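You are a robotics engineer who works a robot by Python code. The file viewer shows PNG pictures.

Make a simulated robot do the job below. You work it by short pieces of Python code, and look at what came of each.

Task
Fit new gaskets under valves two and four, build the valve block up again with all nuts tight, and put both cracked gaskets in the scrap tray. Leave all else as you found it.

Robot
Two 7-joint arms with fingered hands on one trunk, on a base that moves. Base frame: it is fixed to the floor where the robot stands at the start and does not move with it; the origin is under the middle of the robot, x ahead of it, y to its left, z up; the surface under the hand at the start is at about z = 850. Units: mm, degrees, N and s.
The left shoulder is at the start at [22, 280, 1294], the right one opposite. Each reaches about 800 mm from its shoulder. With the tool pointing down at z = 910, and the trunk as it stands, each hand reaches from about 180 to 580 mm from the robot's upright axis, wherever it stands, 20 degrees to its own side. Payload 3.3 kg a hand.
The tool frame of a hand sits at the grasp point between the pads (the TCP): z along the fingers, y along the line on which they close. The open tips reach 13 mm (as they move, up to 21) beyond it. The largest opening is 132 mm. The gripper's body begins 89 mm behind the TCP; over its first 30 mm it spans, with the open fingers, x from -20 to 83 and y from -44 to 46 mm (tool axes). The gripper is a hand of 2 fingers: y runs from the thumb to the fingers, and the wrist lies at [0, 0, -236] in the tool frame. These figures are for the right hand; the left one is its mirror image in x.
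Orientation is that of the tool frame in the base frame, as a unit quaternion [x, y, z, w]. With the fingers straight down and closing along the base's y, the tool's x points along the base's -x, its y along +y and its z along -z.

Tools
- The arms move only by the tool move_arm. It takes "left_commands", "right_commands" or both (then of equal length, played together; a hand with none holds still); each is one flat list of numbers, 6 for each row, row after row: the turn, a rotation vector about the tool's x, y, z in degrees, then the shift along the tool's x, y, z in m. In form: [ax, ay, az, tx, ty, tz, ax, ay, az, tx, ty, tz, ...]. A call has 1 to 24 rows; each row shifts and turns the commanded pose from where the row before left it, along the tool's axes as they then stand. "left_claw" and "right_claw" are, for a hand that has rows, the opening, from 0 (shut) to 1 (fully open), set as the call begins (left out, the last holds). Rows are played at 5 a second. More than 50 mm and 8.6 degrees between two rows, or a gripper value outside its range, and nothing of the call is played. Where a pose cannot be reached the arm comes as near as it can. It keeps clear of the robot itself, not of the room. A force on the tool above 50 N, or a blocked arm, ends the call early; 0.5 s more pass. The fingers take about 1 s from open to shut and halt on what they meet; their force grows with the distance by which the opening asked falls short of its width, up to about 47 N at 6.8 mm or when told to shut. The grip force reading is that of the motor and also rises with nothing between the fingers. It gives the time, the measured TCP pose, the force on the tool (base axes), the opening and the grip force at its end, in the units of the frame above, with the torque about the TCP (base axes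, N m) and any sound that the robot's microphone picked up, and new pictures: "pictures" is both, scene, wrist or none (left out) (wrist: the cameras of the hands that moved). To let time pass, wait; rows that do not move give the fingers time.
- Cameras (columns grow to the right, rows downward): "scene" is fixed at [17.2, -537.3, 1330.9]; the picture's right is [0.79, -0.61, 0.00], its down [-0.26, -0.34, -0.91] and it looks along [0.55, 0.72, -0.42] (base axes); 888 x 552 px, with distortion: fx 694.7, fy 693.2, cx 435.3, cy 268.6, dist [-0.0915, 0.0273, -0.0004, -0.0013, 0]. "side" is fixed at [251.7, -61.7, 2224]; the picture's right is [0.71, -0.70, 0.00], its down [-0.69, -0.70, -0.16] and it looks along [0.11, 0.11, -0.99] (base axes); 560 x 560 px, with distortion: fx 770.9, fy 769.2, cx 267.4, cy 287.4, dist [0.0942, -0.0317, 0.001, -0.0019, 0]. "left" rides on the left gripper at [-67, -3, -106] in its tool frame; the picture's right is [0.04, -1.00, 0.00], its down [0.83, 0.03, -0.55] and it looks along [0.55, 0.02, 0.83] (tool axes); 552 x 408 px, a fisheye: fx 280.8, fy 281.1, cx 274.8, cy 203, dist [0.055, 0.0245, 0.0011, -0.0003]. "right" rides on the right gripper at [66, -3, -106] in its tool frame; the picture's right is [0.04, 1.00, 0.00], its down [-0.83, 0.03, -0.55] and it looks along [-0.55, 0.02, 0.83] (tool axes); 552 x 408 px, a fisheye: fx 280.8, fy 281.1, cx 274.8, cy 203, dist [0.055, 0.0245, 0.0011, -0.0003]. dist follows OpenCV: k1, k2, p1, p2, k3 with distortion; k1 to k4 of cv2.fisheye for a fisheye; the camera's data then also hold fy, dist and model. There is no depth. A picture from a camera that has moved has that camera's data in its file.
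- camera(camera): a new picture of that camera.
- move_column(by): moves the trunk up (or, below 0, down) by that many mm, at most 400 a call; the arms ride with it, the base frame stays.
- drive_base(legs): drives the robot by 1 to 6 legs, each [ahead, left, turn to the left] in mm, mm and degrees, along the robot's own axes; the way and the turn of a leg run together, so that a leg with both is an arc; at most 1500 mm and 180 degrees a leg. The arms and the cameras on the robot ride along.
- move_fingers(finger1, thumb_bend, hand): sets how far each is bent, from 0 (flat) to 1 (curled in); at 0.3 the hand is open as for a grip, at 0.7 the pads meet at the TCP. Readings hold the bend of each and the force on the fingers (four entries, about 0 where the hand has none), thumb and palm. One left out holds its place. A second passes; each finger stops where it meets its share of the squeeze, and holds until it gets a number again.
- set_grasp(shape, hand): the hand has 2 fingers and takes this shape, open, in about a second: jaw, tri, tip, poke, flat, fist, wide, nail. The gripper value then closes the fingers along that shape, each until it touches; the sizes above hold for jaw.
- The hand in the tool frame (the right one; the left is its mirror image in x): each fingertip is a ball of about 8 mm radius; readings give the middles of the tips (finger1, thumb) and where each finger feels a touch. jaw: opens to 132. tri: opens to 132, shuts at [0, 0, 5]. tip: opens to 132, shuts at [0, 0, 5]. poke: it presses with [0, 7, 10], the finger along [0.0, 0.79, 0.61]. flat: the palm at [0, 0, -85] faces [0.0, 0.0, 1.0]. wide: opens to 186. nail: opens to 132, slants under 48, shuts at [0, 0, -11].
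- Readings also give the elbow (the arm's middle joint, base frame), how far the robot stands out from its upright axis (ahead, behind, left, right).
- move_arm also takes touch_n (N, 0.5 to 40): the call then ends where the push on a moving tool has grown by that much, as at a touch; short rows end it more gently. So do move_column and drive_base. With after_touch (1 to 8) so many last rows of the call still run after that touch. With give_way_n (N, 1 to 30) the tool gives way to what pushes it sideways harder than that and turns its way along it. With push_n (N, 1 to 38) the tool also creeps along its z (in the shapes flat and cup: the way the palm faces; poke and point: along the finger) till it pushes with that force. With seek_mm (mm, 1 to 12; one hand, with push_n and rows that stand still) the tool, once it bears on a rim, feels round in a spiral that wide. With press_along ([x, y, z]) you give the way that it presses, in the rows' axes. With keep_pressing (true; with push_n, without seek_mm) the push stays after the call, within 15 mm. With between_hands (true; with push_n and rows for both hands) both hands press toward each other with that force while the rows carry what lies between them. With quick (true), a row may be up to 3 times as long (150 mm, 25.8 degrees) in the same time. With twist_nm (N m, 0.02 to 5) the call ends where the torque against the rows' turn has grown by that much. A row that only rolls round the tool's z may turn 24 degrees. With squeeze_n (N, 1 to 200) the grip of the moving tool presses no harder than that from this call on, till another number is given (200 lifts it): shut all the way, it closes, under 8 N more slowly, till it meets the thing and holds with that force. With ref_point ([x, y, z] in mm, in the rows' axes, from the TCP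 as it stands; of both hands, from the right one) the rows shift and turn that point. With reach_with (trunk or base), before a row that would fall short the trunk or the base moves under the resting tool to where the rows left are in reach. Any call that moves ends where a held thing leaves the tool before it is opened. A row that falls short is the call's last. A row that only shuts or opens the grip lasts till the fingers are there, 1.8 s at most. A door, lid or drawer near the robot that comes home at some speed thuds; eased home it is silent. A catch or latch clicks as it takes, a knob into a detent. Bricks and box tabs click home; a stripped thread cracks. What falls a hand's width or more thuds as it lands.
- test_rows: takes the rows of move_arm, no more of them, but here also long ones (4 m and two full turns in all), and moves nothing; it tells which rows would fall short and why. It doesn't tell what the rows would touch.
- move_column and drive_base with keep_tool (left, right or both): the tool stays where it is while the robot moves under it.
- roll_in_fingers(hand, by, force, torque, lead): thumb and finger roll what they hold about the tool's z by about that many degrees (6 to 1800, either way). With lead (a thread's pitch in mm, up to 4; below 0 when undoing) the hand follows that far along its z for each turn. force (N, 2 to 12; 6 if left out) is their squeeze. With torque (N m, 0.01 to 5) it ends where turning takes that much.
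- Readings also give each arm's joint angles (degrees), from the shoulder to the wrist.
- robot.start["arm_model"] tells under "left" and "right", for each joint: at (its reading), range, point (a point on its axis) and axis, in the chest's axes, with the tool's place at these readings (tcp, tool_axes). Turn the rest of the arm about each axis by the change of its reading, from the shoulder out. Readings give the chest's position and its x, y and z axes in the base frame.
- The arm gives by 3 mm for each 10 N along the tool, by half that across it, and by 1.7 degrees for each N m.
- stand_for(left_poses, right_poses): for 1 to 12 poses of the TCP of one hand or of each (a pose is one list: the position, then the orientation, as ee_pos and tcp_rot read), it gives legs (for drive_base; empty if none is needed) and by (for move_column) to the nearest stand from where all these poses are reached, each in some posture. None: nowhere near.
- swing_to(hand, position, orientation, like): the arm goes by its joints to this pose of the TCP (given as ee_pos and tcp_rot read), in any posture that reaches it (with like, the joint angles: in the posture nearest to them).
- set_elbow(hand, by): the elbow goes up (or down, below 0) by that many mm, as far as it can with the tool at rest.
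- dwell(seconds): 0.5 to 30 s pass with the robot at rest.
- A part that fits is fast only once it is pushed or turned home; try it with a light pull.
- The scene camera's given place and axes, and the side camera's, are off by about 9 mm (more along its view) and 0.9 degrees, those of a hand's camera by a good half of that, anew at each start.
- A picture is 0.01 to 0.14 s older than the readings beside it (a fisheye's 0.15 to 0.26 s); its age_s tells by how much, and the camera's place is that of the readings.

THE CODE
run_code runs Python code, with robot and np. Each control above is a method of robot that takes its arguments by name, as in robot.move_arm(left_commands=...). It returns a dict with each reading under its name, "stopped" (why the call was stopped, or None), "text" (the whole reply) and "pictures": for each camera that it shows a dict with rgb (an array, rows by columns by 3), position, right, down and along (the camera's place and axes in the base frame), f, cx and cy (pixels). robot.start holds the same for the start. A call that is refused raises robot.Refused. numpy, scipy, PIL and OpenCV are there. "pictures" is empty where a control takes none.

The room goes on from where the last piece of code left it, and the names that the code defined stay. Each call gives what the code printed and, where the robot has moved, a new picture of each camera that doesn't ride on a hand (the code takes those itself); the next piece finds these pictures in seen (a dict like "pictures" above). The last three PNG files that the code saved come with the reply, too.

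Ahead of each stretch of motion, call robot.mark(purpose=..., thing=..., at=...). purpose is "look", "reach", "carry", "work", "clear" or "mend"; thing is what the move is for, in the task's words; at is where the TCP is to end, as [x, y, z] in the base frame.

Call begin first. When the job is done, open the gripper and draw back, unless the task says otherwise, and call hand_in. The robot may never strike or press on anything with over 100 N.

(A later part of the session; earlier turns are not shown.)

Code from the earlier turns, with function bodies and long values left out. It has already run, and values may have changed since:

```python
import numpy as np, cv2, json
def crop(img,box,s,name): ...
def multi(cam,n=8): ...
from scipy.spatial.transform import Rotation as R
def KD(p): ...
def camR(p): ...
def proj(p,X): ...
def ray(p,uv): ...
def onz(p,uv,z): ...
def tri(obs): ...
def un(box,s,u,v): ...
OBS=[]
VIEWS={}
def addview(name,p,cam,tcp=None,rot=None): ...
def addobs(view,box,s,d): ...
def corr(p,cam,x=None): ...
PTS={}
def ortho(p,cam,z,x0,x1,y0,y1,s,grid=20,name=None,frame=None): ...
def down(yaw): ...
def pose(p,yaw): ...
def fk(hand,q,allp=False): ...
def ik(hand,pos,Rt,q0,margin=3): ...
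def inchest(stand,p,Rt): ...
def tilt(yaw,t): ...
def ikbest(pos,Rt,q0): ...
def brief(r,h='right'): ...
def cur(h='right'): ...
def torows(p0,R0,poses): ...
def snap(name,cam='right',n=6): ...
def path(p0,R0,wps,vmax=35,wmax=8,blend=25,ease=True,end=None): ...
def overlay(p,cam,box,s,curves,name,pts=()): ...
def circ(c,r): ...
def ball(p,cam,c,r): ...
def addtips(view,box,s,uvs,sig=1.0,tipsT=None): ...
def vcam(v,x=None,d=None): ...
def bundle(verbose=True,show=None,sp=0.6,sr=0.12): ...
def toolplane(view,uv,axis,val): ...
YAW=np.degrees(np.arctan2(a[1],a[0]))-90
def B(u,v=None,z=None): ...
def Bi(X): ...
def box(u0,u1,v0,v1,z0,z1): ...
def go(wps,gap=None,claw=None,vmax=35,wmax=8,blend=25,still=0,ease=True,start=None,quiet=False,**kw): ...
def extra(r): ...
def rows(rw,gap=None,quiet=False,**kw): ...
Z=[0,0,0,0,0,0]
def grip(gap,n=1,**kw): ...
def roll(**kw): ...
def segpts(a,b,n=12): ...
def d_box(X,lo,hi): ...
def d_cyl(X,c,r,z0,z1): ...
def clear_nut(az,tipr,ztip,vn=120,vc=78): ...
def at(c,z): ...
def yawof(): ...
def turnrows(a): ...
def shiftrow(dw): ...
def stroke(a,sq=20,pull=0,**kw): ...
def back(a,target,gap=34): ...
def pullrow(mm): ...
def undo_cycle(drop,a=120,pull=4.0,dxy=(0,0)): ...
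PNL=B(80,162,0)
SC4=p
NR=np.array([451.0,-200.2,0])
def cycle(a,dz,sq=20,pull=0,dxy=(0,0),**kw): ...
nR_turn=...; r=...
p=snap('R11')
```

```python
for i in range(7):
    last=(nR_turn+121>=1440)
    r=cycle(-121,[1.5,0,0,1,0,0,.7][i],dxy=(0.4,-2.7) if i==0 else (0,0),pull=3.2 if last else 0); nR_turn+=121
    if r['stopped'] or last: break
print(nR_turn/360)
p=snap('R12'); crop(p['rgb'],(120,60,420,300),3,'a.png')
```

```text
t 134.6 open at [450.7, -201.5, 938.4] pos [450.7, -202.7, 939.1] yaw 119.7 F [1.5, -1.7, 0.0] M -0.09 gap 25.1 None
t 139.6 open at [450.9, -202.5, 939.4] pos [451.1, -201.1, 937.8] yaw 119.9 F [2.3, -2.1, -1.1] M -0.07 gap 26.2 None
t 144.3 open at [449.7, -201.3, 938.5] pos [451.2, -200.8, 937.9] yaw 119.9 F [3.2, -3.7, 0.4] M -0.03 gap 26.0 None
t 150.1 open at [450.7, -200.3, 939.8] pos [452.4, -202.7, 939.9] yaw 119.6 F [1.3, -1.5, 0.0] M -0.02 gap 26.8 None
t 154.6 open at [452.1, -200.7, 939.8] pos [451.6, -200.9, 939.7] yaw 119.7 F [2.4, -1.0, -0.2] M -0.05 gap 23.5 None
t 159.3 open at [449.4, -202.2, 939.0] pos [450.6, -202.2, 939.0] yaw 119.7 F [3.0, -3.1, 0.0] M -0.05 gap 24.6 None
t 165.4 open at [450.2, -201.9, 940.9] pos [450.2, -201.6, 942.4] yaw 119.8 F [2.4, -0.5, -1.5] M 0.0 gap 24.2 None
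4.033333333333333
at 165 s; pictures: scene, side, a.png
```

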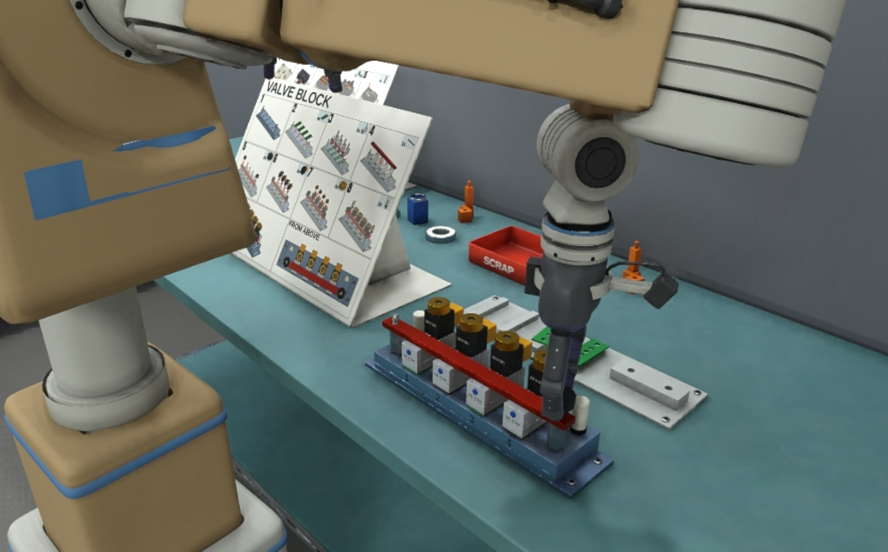

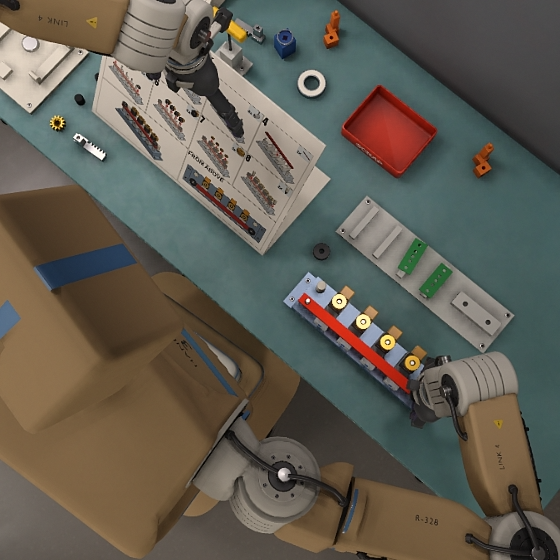

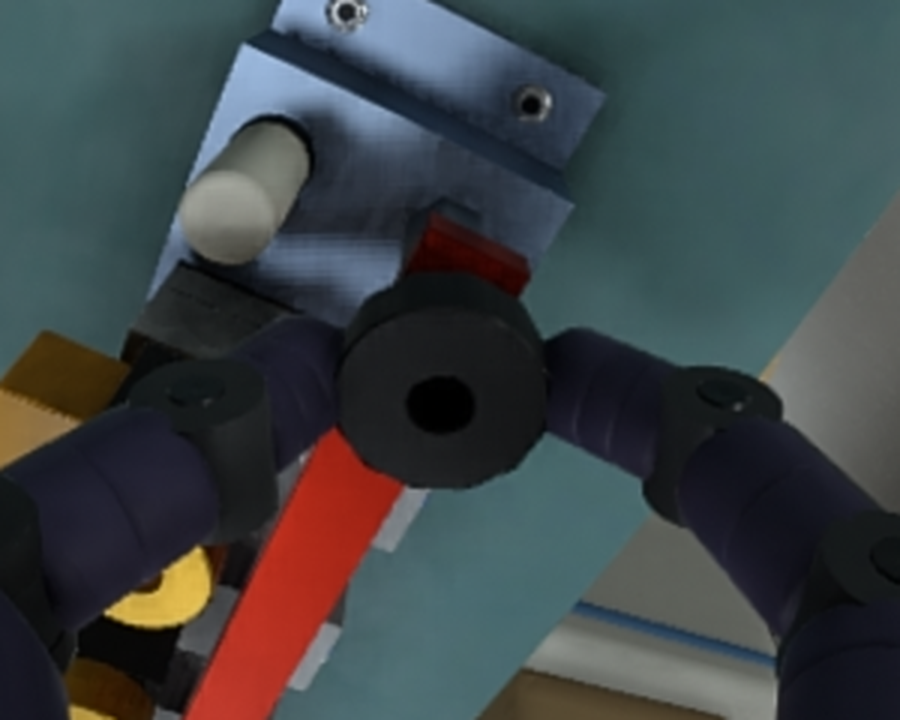

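```python
PNR=B(80,-170,0)
robot.mark(purpose='carry',thing='right clamp nut',at=list(at(PNR,865)))
r=rows([pullrow(3),pullrow(4),pullrow(5)],touch_n=6)
```

```text
t 166.4 stop None pos [450.0, -202.6, 954.8] rot [ -0.14  -0.   119.59] F [0.3, -0.2, 0.1] M [-0.02, 0.02, 0.04] gap 24.2 grip 20.0 q [72.9, 74.6, -83.1, 126.6, -84.8, -9.8, -58.7]
at 166 s; pictures: scene, side
```

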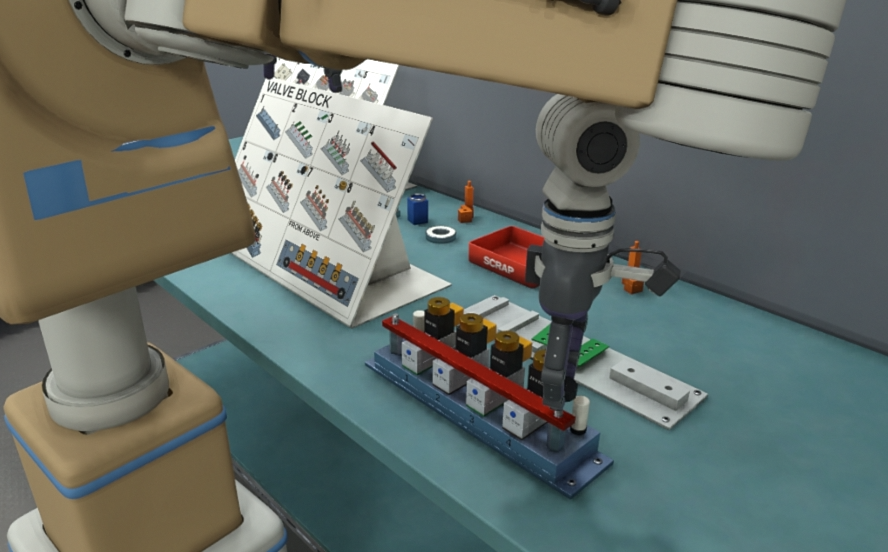

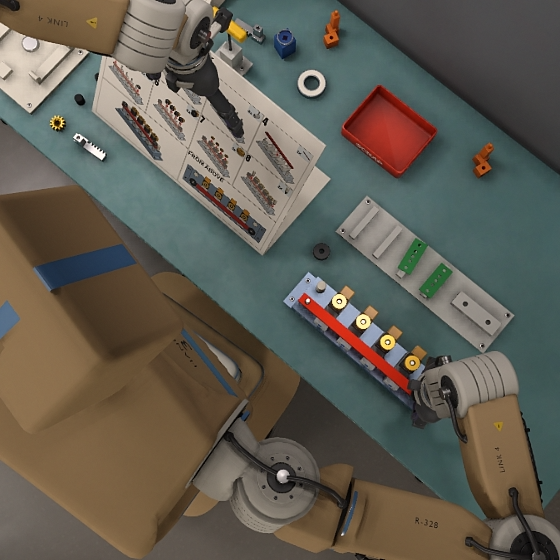

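```python
Y90=YAW+90
r=go([(at(B(-5,-140,0),962),down(115)),(at(PNR,935),down(Y90)),(at(PNR,874),down(Y90))],vmax=30,blend=20)
r=go([(at(PNR,860),down(Y90))],vmax=5,ease=False,touch_n=3)
NRpark=cur()[0].copy()
robot.mark(purpose='clear',thing='right clamp nut',at=list(at(PNR,930)))
r=grip(39)
p=snap('R13'); crop(p['rgb'],(120,60,420,300),3,'a.png')
robot.mark(purpose='reach',thing='clamp bar',at=list(B(-16,0,923)))
r=go([(at(PNR,985),down(Y90)),(B(-16,0,992),down(Y90)),(B(-16,0,972),down(Y90))],vmax=35,blend=35)
p=snap('R14'); crop(p['rgb'],(0,0,552,408),2.5,'b.png')
```

```text
t 168.2 stop None pos [549.1, -242.0, 873.4] rot [ 0.51  0.13 94.62] F [0.0, 0.1, -1.5] M [-0.01, 0.0, 0.02] gap 24.2 grip 20.2 q [78.2, 61.8, -105.3, 86.3, -63.9, -3.7, -60.7]
t 169.5 stop stopped in row 3 (right hand): the force on the tool changed by as much as was asked; the commanded pose now lies on the row's line, as far along as the tool got pos [547.4, -243.7, 864.6] rot [ 0.26 -0.   94.13] F [-0.2, 0.3, 1.7] M [-0.01, 0.04, -0.01] gap 24.2 grip 20.2 q [76.8, 61.6, -105.3, 85.9, -62.5, -4.5, -60.5]
   > stopped in row 3 (right hand): the force on the tool changed by as much as was asked; the commanded pose now lies on the row's line, as far along as the tool got
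t 170.5 stop None pos [547.8, -243.7, 864.5] rot [ 0.13  0.13 94.13] F [0.0, -0.2, 0.1] M [0.01, 0.03, 0.0] gap 40.2 grip 0.0 q [76.8, 61.5, -105.3, 85.9, -62.5, -4.5, -60.6]
   tips [[0.0, 28.0, 4.8], [0.5, -27.8, 5.1]] [0.1, 0.0, 0.0, 0.0, 0.0, 0.0]
t 173.2 stop None pos [441.0, -82.8, 973.8] rot [-0.   -0.   94.05] F [-0.3, 0.1, 0.5] M [0.0, 0.01, 0.01] gap 39.6 grip 0.1 q [106.0, 46.6, -118.6, 136.6, -70.5, -5.0, 1.8]
at 173 s; pictures: scene, side, a.png, b.png
```

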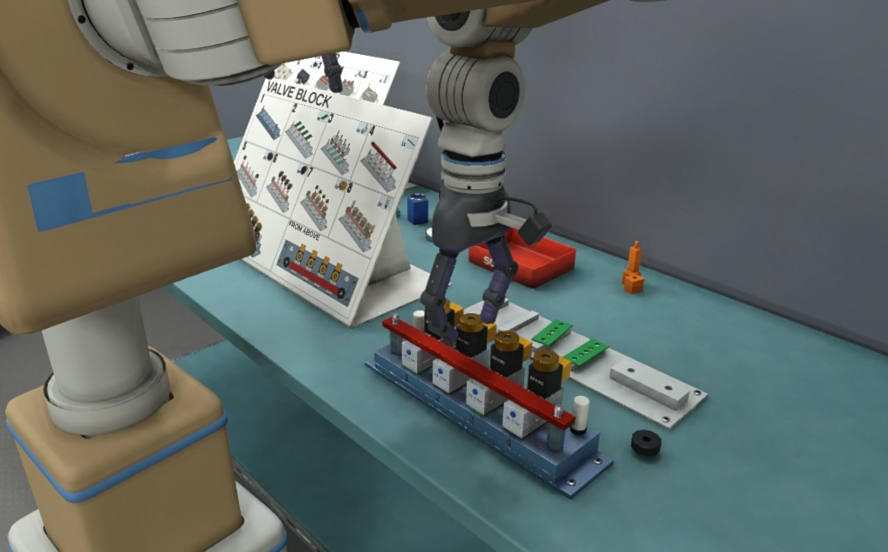

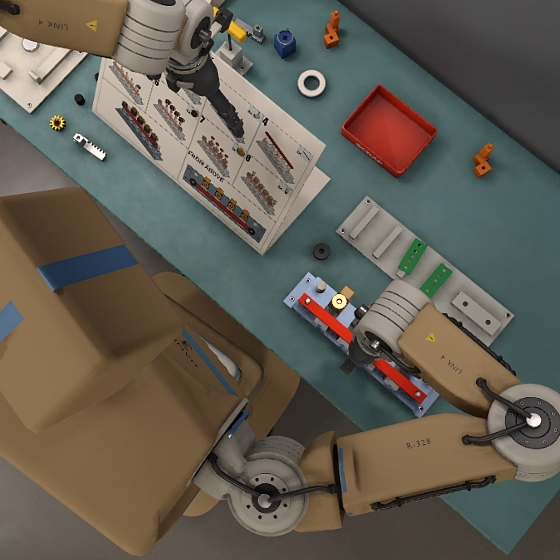

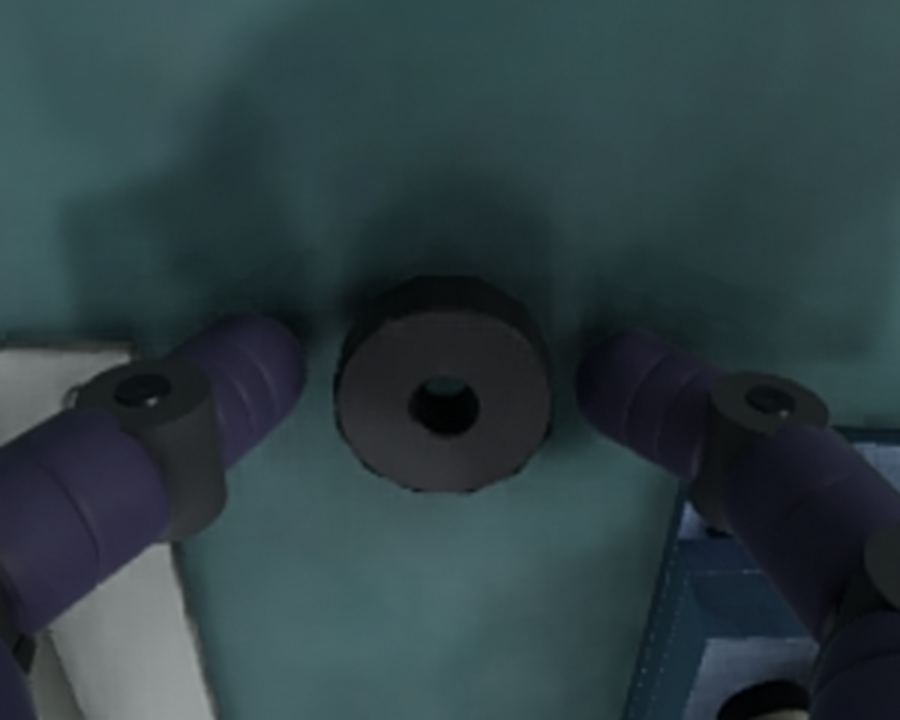

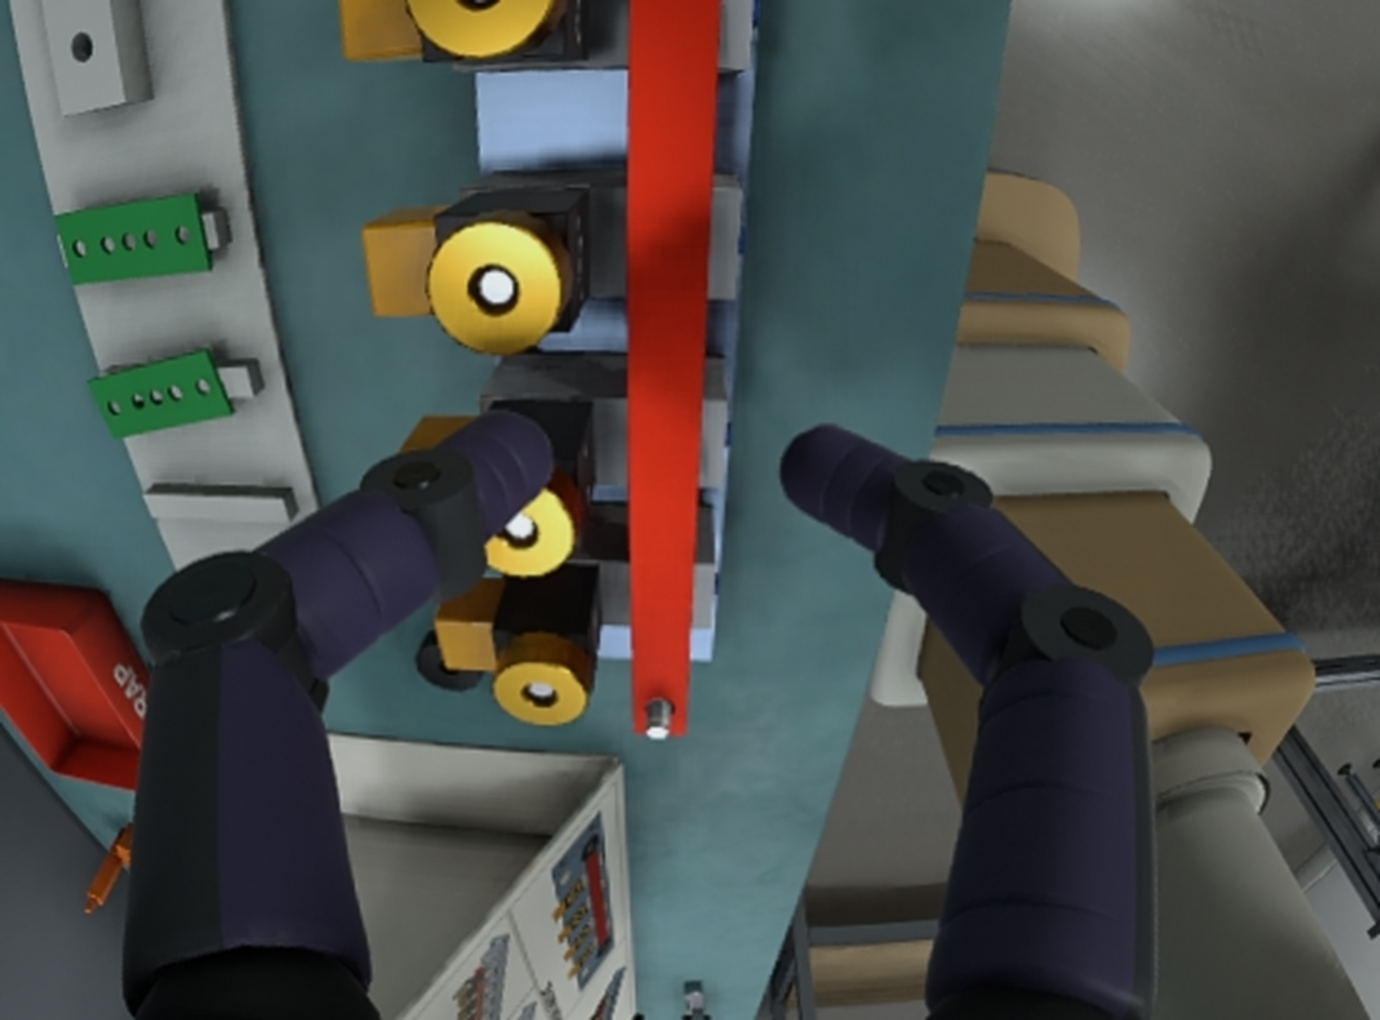

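```python
addobs('R14',(0,0),2.5,dict(c3=(495,287),c2=(518,526),c1=(540,692),stL=(657,733),hL=(82,47),gB0=(183,235),gB1=(151,239),gB2=(129,242),gB3=(109,244),gB4=(79,247),gA0=(203,386),gA1=(175,393),gA2=(157,397),gA3=(139,401),gA4=(114,406),kLf=(711,661)))
addobs('R11',(120,60),3,dict(bRr=(332,23),bRf=(528,108),pRf=(604,94),kRr=(226,63),kRf=(575,209),sR=(213,241)))
addobs('R12',(120,60),3,dict(bRr=(346,13),bRf=(531,103),pRf=(606,96),kRr=(245,42),kRf=(574,206),sR=(229,215)))
bundle(show=[],sp=0.9,sr=0.15)
a=PTS['c1']-PTS['c4']; a2=PTS['nL']-PTS['nR']; YAW=(np.degrees(np.arctan2(a[1],a[0]))+np.degrees(np.arctan2(a2[1],a2[0])))/2-90; Y90=YAW+90
RB=R.from_euler('z',YAW,degrees=True); OB=np.r_[((PTS['nL']+PTS['nR'])/2)[:2],0]+RB.apply([16,0,0]); print(YAW,OB)
for k in PTS:
    if k[0]!='d': print(k,Bi(PTS[k]).round(1),end='; ')
SC5=multi('scene')
M=box(-35,35,-138,138,856,880.3)+box(-25,-7,-132,132,914.5,921.5)
for v in (78,26,-26,-78): M+=box(-32,32,v-12,v+12,882.3,914.5)
overlay(SC5,'scene',(490,370,620,500),9,M,'a.png')
overlay(vcam('R14',np.zeros(6)),'right',(130,0,330,310),4,M,'b.png');
```

```text
scene [ 8.87  1.31  0.87 -0.54  1.11  0.23]
side [-0.83 -6.82  1.6   0.26 -0.36  0.03]
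left [ 5.21 -0.07 -4.22 -0.03  0.07 -0.22]
right [ 3.45  1.92  9.15  0.09 -0.01 -0.16]
scene rms 0.4 None [('tRr', array([ 0.2, -2.5]))]
side rms 0.22 None []
L0 rms 0.2 [ 0.15 -1.19 -1.3   0.17 -0.05  0.03] []
R0 rms 0.28 [ 2.38  0.08  0.82 -0.12  0.12  0.15] []
R1 rms 0.28 [-0.16  0.9   0.07  0.03  0.05  0.06] []
L1 rms 0.47 [ 0.07 -0.07  0.47 -0.01  0.02  0.03] [('bLf', array([-0.5, -1. ]))]
R2 rms 0.4 [ 1.19  0.15  0.19 -0.09  0.13  0.14] [('sL', array([ 1.9, -0.8]))]
R3 rms 0.13 [ 0.24  0.52  0.27  0.06 -0.12  0.02] []
R5 rms 0.22 [-0.11 -0.65 -0.43  0.09 -0.01  0.1 ] []
R6 rms 0.32 [-0.87 -0.69 -2.23  0.04 -0.02 -0.25] []
R8 rms 0.14 [ 0.14  0.68  2.29 -0.04  0.03  0.08] []
scene4 rms 0.24 None []
R10 rms 0.33 [-0.41 -1.17 -0.73 -0.07 -0.13 -0.06] [('tRr', array([-0. , -1.1]))]
R11 rms 0.5 [ 0.36  0.34 -0.37  0.06  0.01 -2.3 ] [('kRr', array([ 0.2, -1.4]))]
R12 rms 0.23 [-0.66 -0.22 -0.2  -0.02  0.04  0.11] []
R14 rms 0.21 [-0.55  0.35  0.89 -0.19 -0.11  0.  ] []
known [[-0.1, -0.0], [-1.2, 0.6], [3.1, -3.0], [3.6, -3.6]]
4.541706116889259 [457.21 -80.49   0.  ]
bLr [ 21.7 147.4 858. ]; bRf [ -22.2 -147.9  857.7]; bRr [  22.2 -147.1  857. ]; c1 [ 13.9  77.7 953.4]; c2 [ 14.1  25.8 953.1]; c3 [ 13.8 -26.3 953.2]; c4 [ 13.9 -78.  953.4]; gA0 [153.4  29.7 867.1]; gA1 [167.5  31.9 867.3]; gA2 [176.9  33.2 867.4]; gA3 [186.7  34.6 867.5]; gA4 [201.3  36.8 867.1]; gB0 [145.7 -25.4 866.9]; gB1 [160.  -25.4 866.9]; gB2 [169.5 -25.4 867.1]; gB3 [179.2 -25.6 867. ]; gB4 [193.5 -25.6 867.3]; hL [169.7 -90.2 870.5]; hR [ 169.5 -140.3  870.3]; kLf [-35.4 137.2 881.1]; kLr [ 35.4 137.4 882.1]; kRr [  35.8 -137.1  879.4]; nL [-16.  119.7 937.8]; nR [ -16.  -119.7  937.2]; pLf [-35.5 156.9 857. ]; pLr [ 35.5 157.1 857. ]; pRf [ -35.6 -157.3  856.2]; pRr [  35.  -158.1  855.7]; sL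 [ 21.8 119.6 918.2]; sR [  21.6 -120.1  918.7]; tLr [205.6 159.3 856.6]; tRf [ 133.5 -160.1  856.3]; tRr [ 205.6 -160.1  855.9]; bLf [-22.  147.4 857.8]; tLf [133.6 159.2 856.7]; stL [-15.8 119.7 931.4]; kRf [ -35.9 -137.5  880.6];
at 173 s; pictures: a.png, b.png
```

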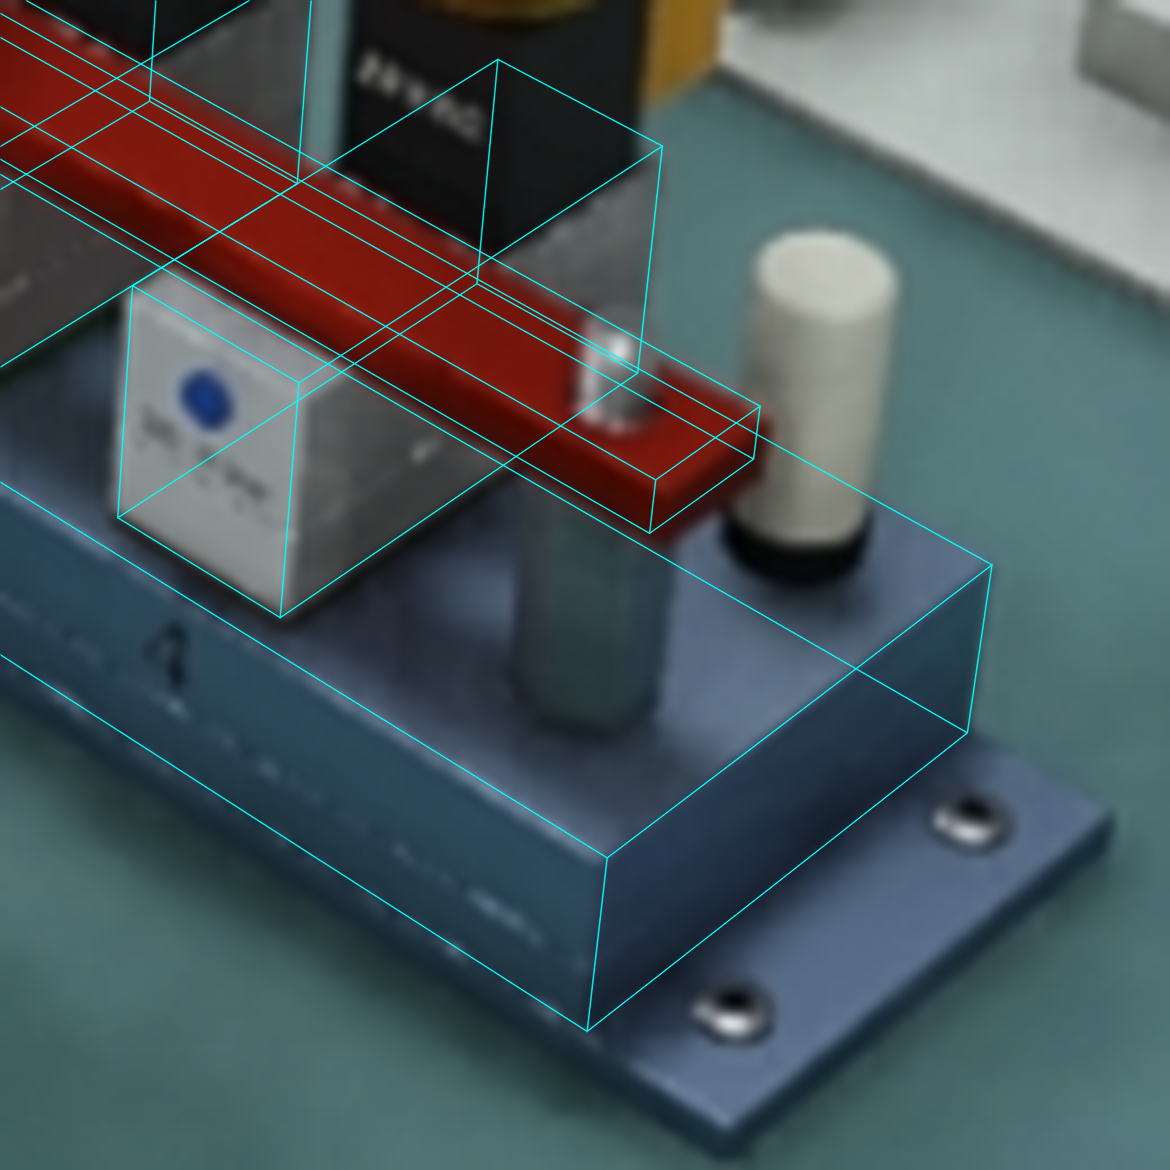

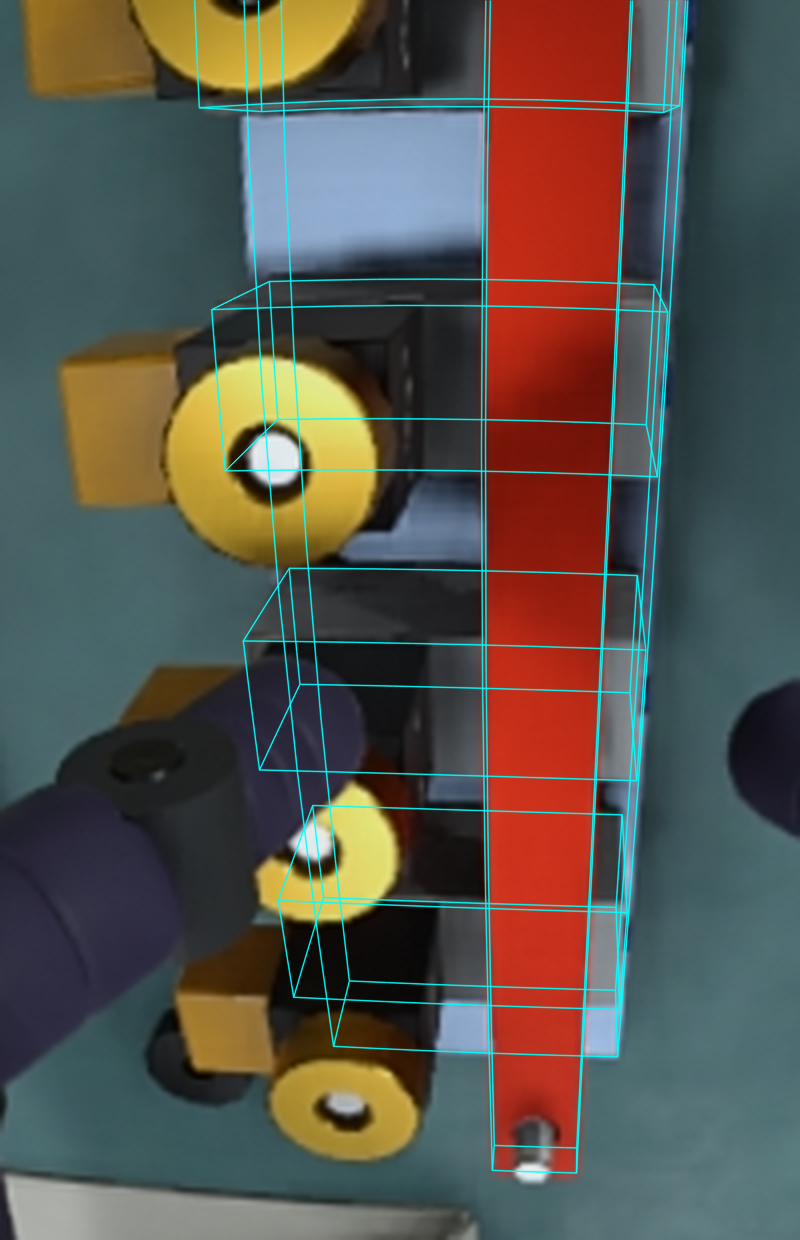

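```python
OBS[:]=[o for o in OBS if o[0]!='R11']
r=go([(B(-16,0,921)-[-.5,.3,.5],down(Y90))],gap=30,vmax=14,still=1)
p=snap('R15'); crop(p['rgb'],(120,0,420,380),3,'a.png')
```

```text
t 174.7 stop None pos [441.3, -81.4, 917.9] rot [ 0.13 -0.   94.62] F [0.8, 0.7, -0.2] M [0.02, 0.0, 0.0] gap 29.4 grip 0.0 q [97.0, 45.5, -120.7, 130.9, -66.8, -13.1, -3.7]
at 175 s; pictures: scene, side, a.png
```

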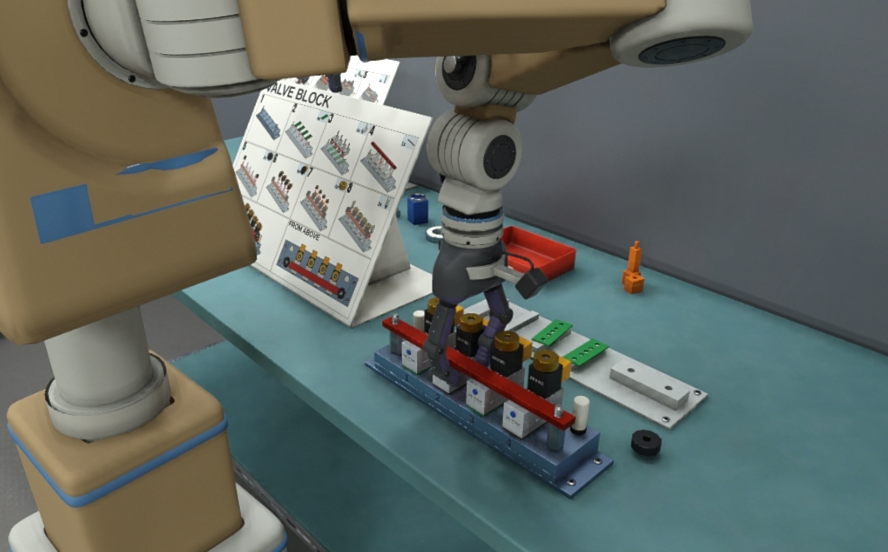

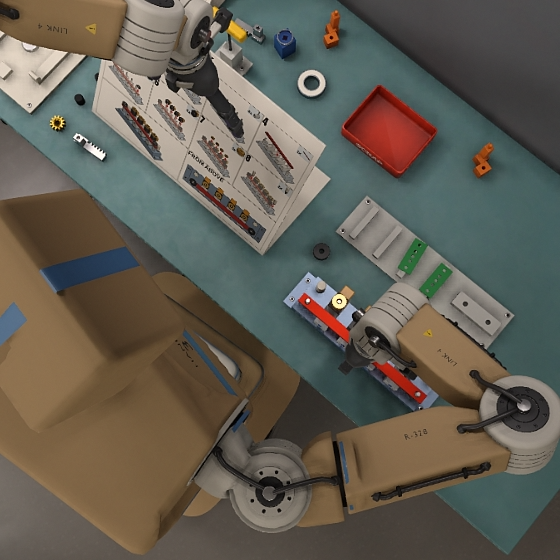

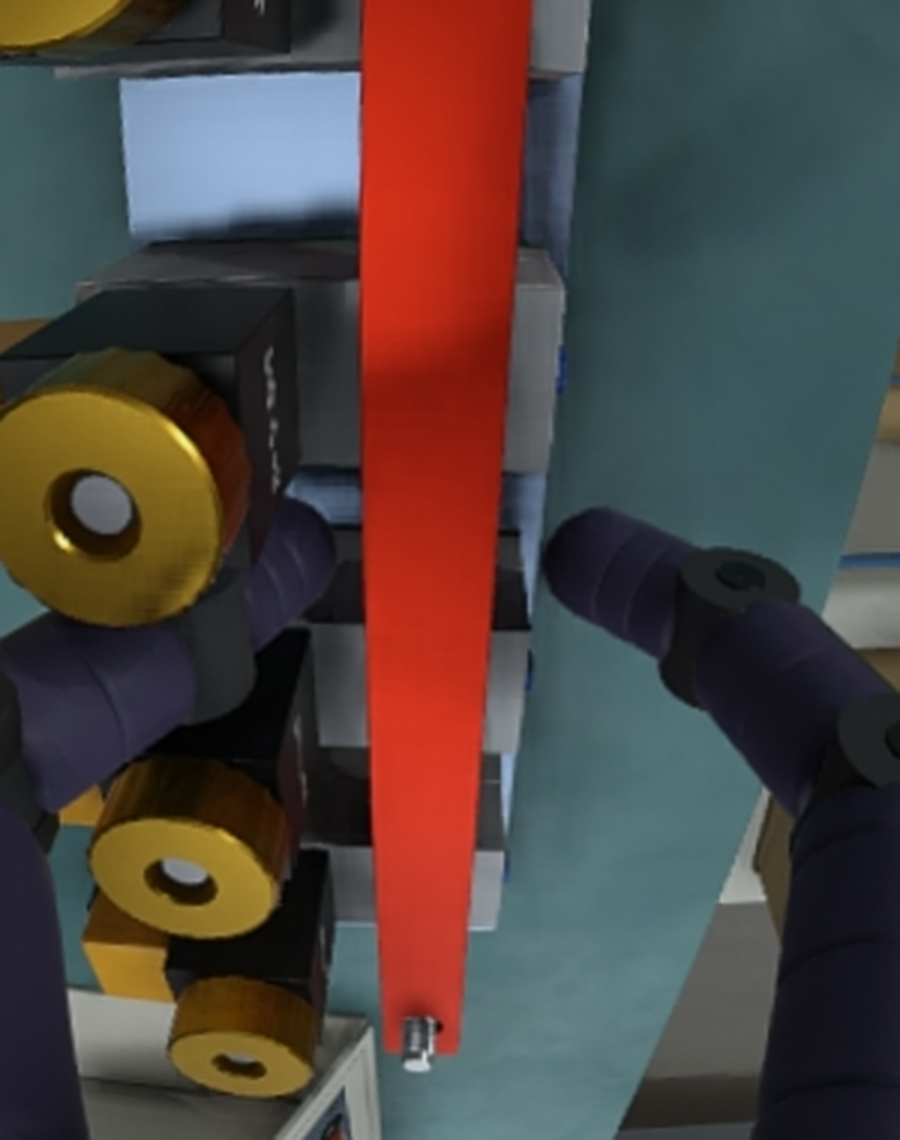

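```python
r=rows([pullrow(4.2)])
r=grip(0,squeeze_n=200)
BARgrip=cur()
p=snap('R16'); crop(p['rgb'],(120,0,420,380),3,'a.png')
robot.mark(purpose='carry',thing='clamp bar',at=list(B(93,0,860)))
r=rows([pullrow(3),pullrow(4),pullrow(5),pullrow(6),Z],touch_n=15)
p=multi('scene'); crop(p['rgb'],(360,280,620,480),5,'b.png')
```

```text
t 175.2 stop None pos [440.2, -82.3, 923.7] rot [ 0.13 -0.13 94.62] F [1.0, 0.0, 0.0] M [-0.01, 0.02, 0.0] gap 29.4 grip 0.1 q [97.8, 45.6, -120.3, 131.6, -67.3, -12.5, -2.9]
t 176.7 stop None pos [441.7, -81.7, 922.5] rot [ 0.13 -0.   94.62] F [1.5, -0.4, -0.9] M [0.01, 0.0, 0.0] gap 12.6 grip 47.1 q [97.7, 45.6, -120.4, 131.5, -67.3, -12.6, -3.0]
   tips [[0.6, 12.1, 3.3], [-0.1, -12.0, 2.9]] [43.3, 0.0, 0.1, 0.0, 45.4, 0.1]
t 178.2 stop None pos [441.7, -80.7, 940.3] rot [ 0.13 -0.13 94.62] F [0.9, 0.1, -1.2] M [0.0, 0.04, 0.02] gap 12.7 grip 46.6 q [100.9, 46.3, -119.0, 133.8, -69.3, -9.4, -1.2]
at 178 s; pictures: scene, side, a.png, b.png
```

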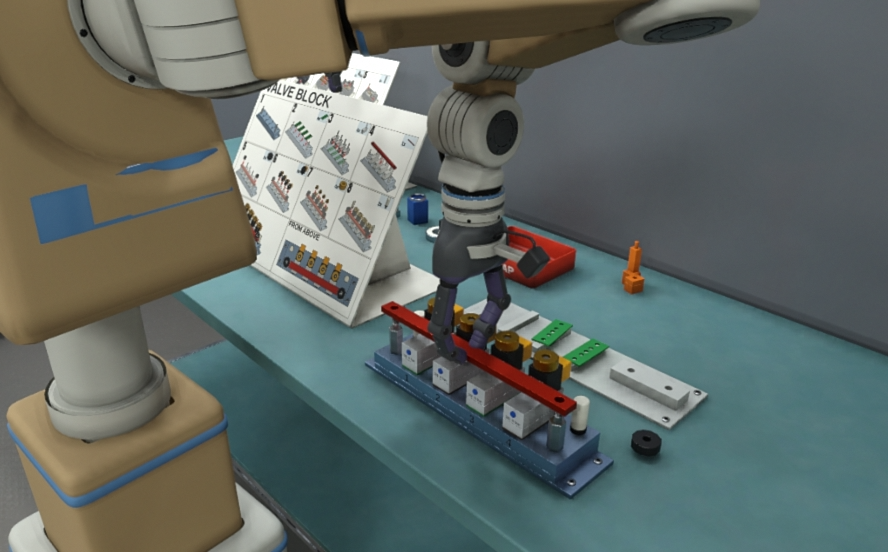

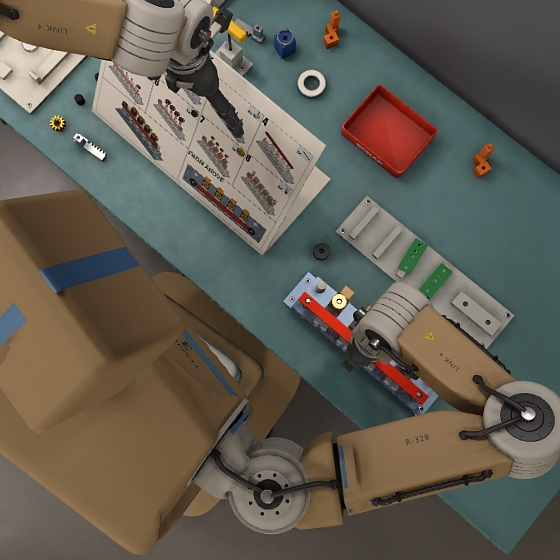

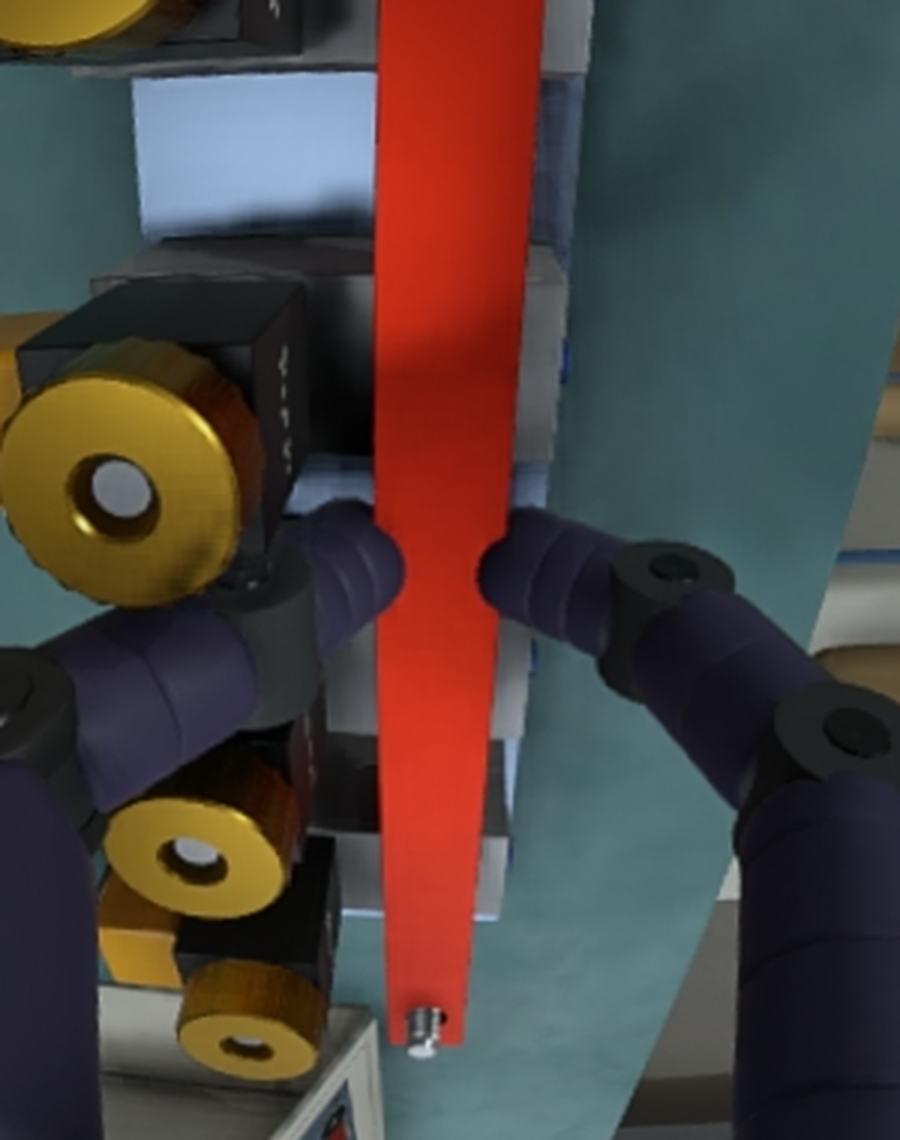

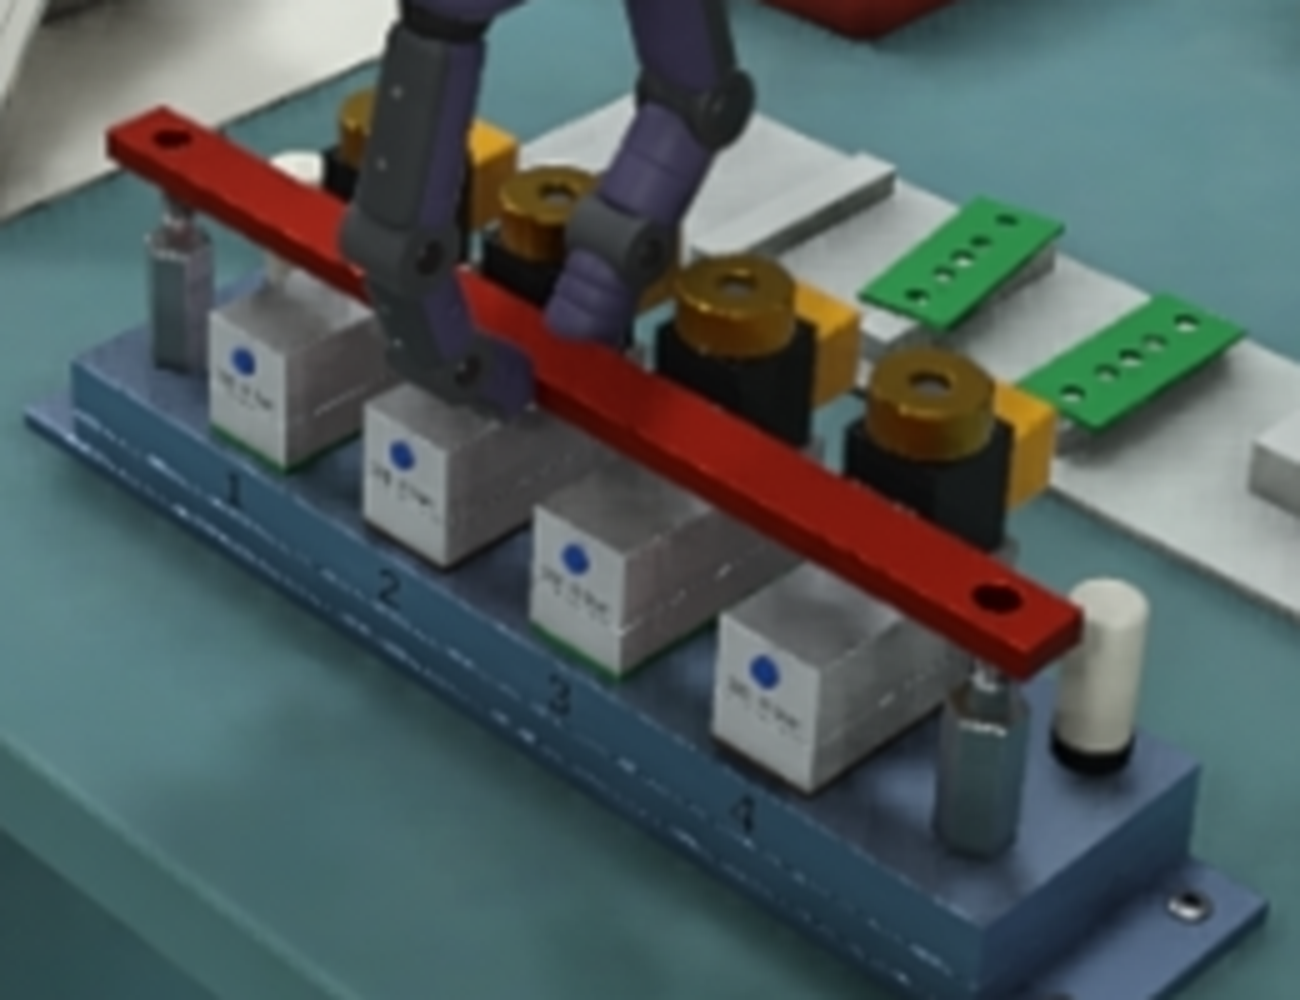

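```python
p=snap('R17')
r=go([(B(-16,0,982),down(Y90)),(B(96,0,982),down(Y90)),(B(96,0,868),down(Y90))],vmax=28,blend=14)
r=go([(B(96,0,852),down(Y90))],vmax=5,ease=False,touch_n=3)
BARpark=cur()
p=snap('R18'); crop(p['rgb'],(0,0,552,408),2,'a.png')
```

```text
t 180.9 stop None pos [551.8, -72.8, 869.3] rot [-0.26 -0.   94.62] F [0.8, 0.3, -0.8] M [-0.04, -0.03, 0.0] gap 12.7 grip 46.7 q [89.7, 36.3, -121.1, 95.4, -58.7, -3.8, -26.8]
t 182.0 stop stopped in row 3 (right hand): the force on the tool changed by as much as was asked; the commanded pose now lies on the row's line, as far along as the tool got pos [552.5, -74.0, 863.2] rot [-0.39 -0.   94.62] F [0.8, -0.4, -0.3] M [-0.03, 0.01, -0.02] gap 13.0 grip 46.9 q [88.7, 36.0, -121.2, 94.1, -58.0, -4.0, -27.6]
   > stopped in row 3 (right hand): the force on the tool changed by as much as was asked; the commanded pose now lies on the row's line, as far along as the tool got
at 182 s; pictures: scene, side, a.png
```

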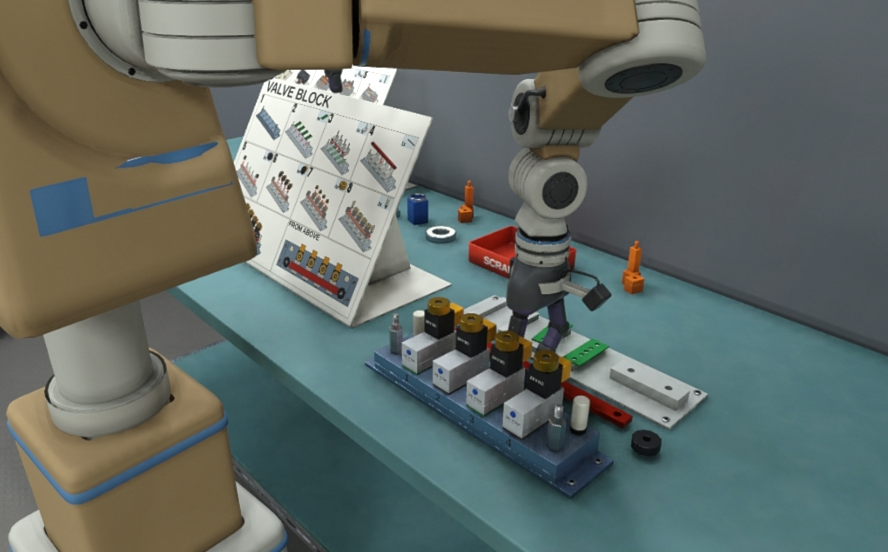

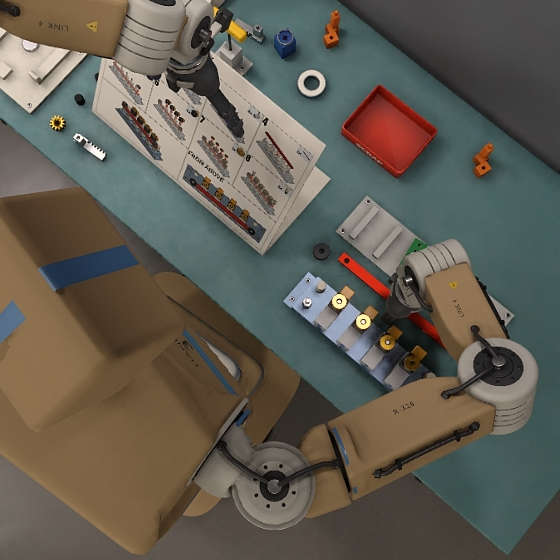

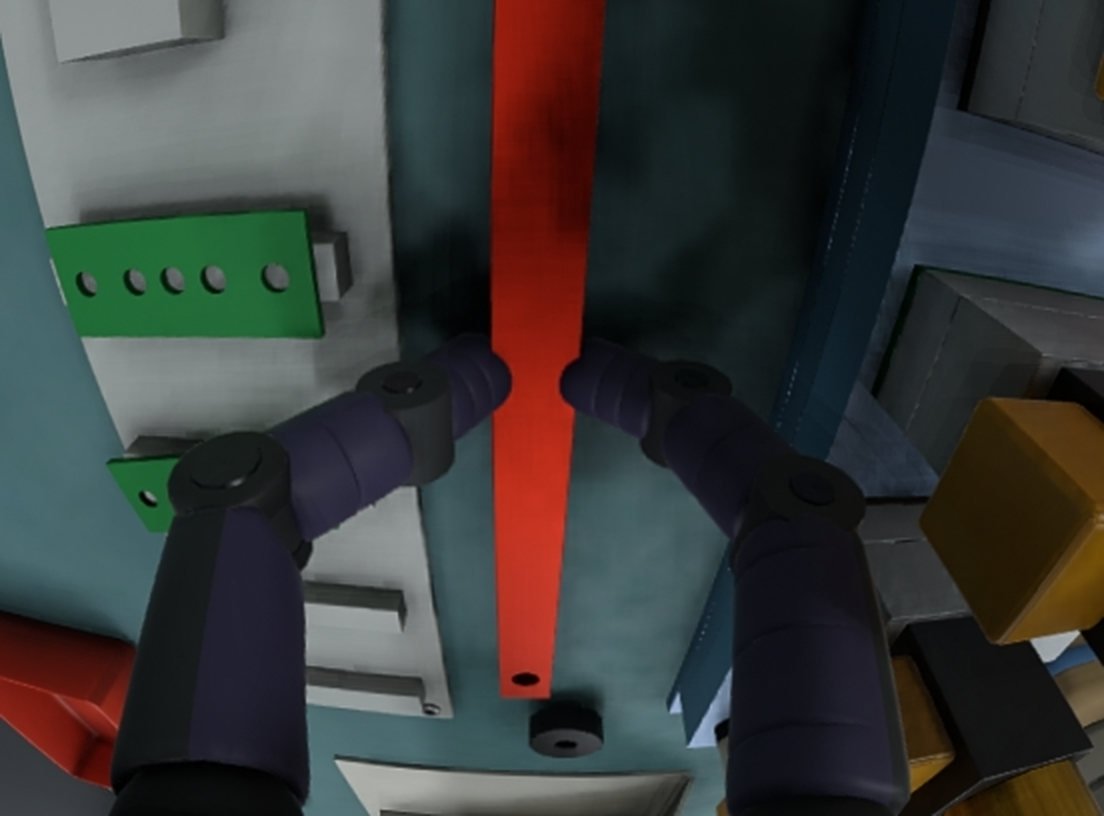

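```python
robot.mark(purpose='clear',thing='clamp bar',at=list(B(96,0,960)))
r=grip(28)
p=snap('R19'); crop(p['rgb'],(0,0,552,408),2,'a.png')
robot.mark(purpose='reach',thing='valve four',at=list(B(14,-78,953)))
r=go([(B(97,0,990),down(Y90)),(B(14,-78,992),down(Y90)),(B(14,-78,974),down(Y90))],gap=None,vmax=32,blend=28,still=1)
p=snap('R20'); crop(p['rgb'],(0,0,552,408),2.5,'b.png')
```

```text
t 183.3 stop None pos [552.7, -74.5, 864.7] rot [-0.39 -0.   94.62] F [0.0, 0.3, 0.0] M [0.02, 0.02, 0.0] gap 27.5 grip 0.0 q [88.7, 36.1, -121.2, 94.3, -58.0, -4.0, -27.6]
   tips [[0.1, 18.0, 2.7], [0.3, -18.9, 2.5]] [0.1, 0.1, 0.1, 0.1, 0.0, 0.0]
t 185.8 stop None pos [476.1, -156.6, 972.8] rot [ 0.39 -0.13 94.62] F [0.1, -0.3, -0.9] M [0.01, 0.01, -0.01] gap 27.4 grip 0.1 q [111.5, 61.4, -122.4, 127.2, -72.9, -0.3, -22.1]
at 186 s; pictures: scene, side, a.png, b.png
```

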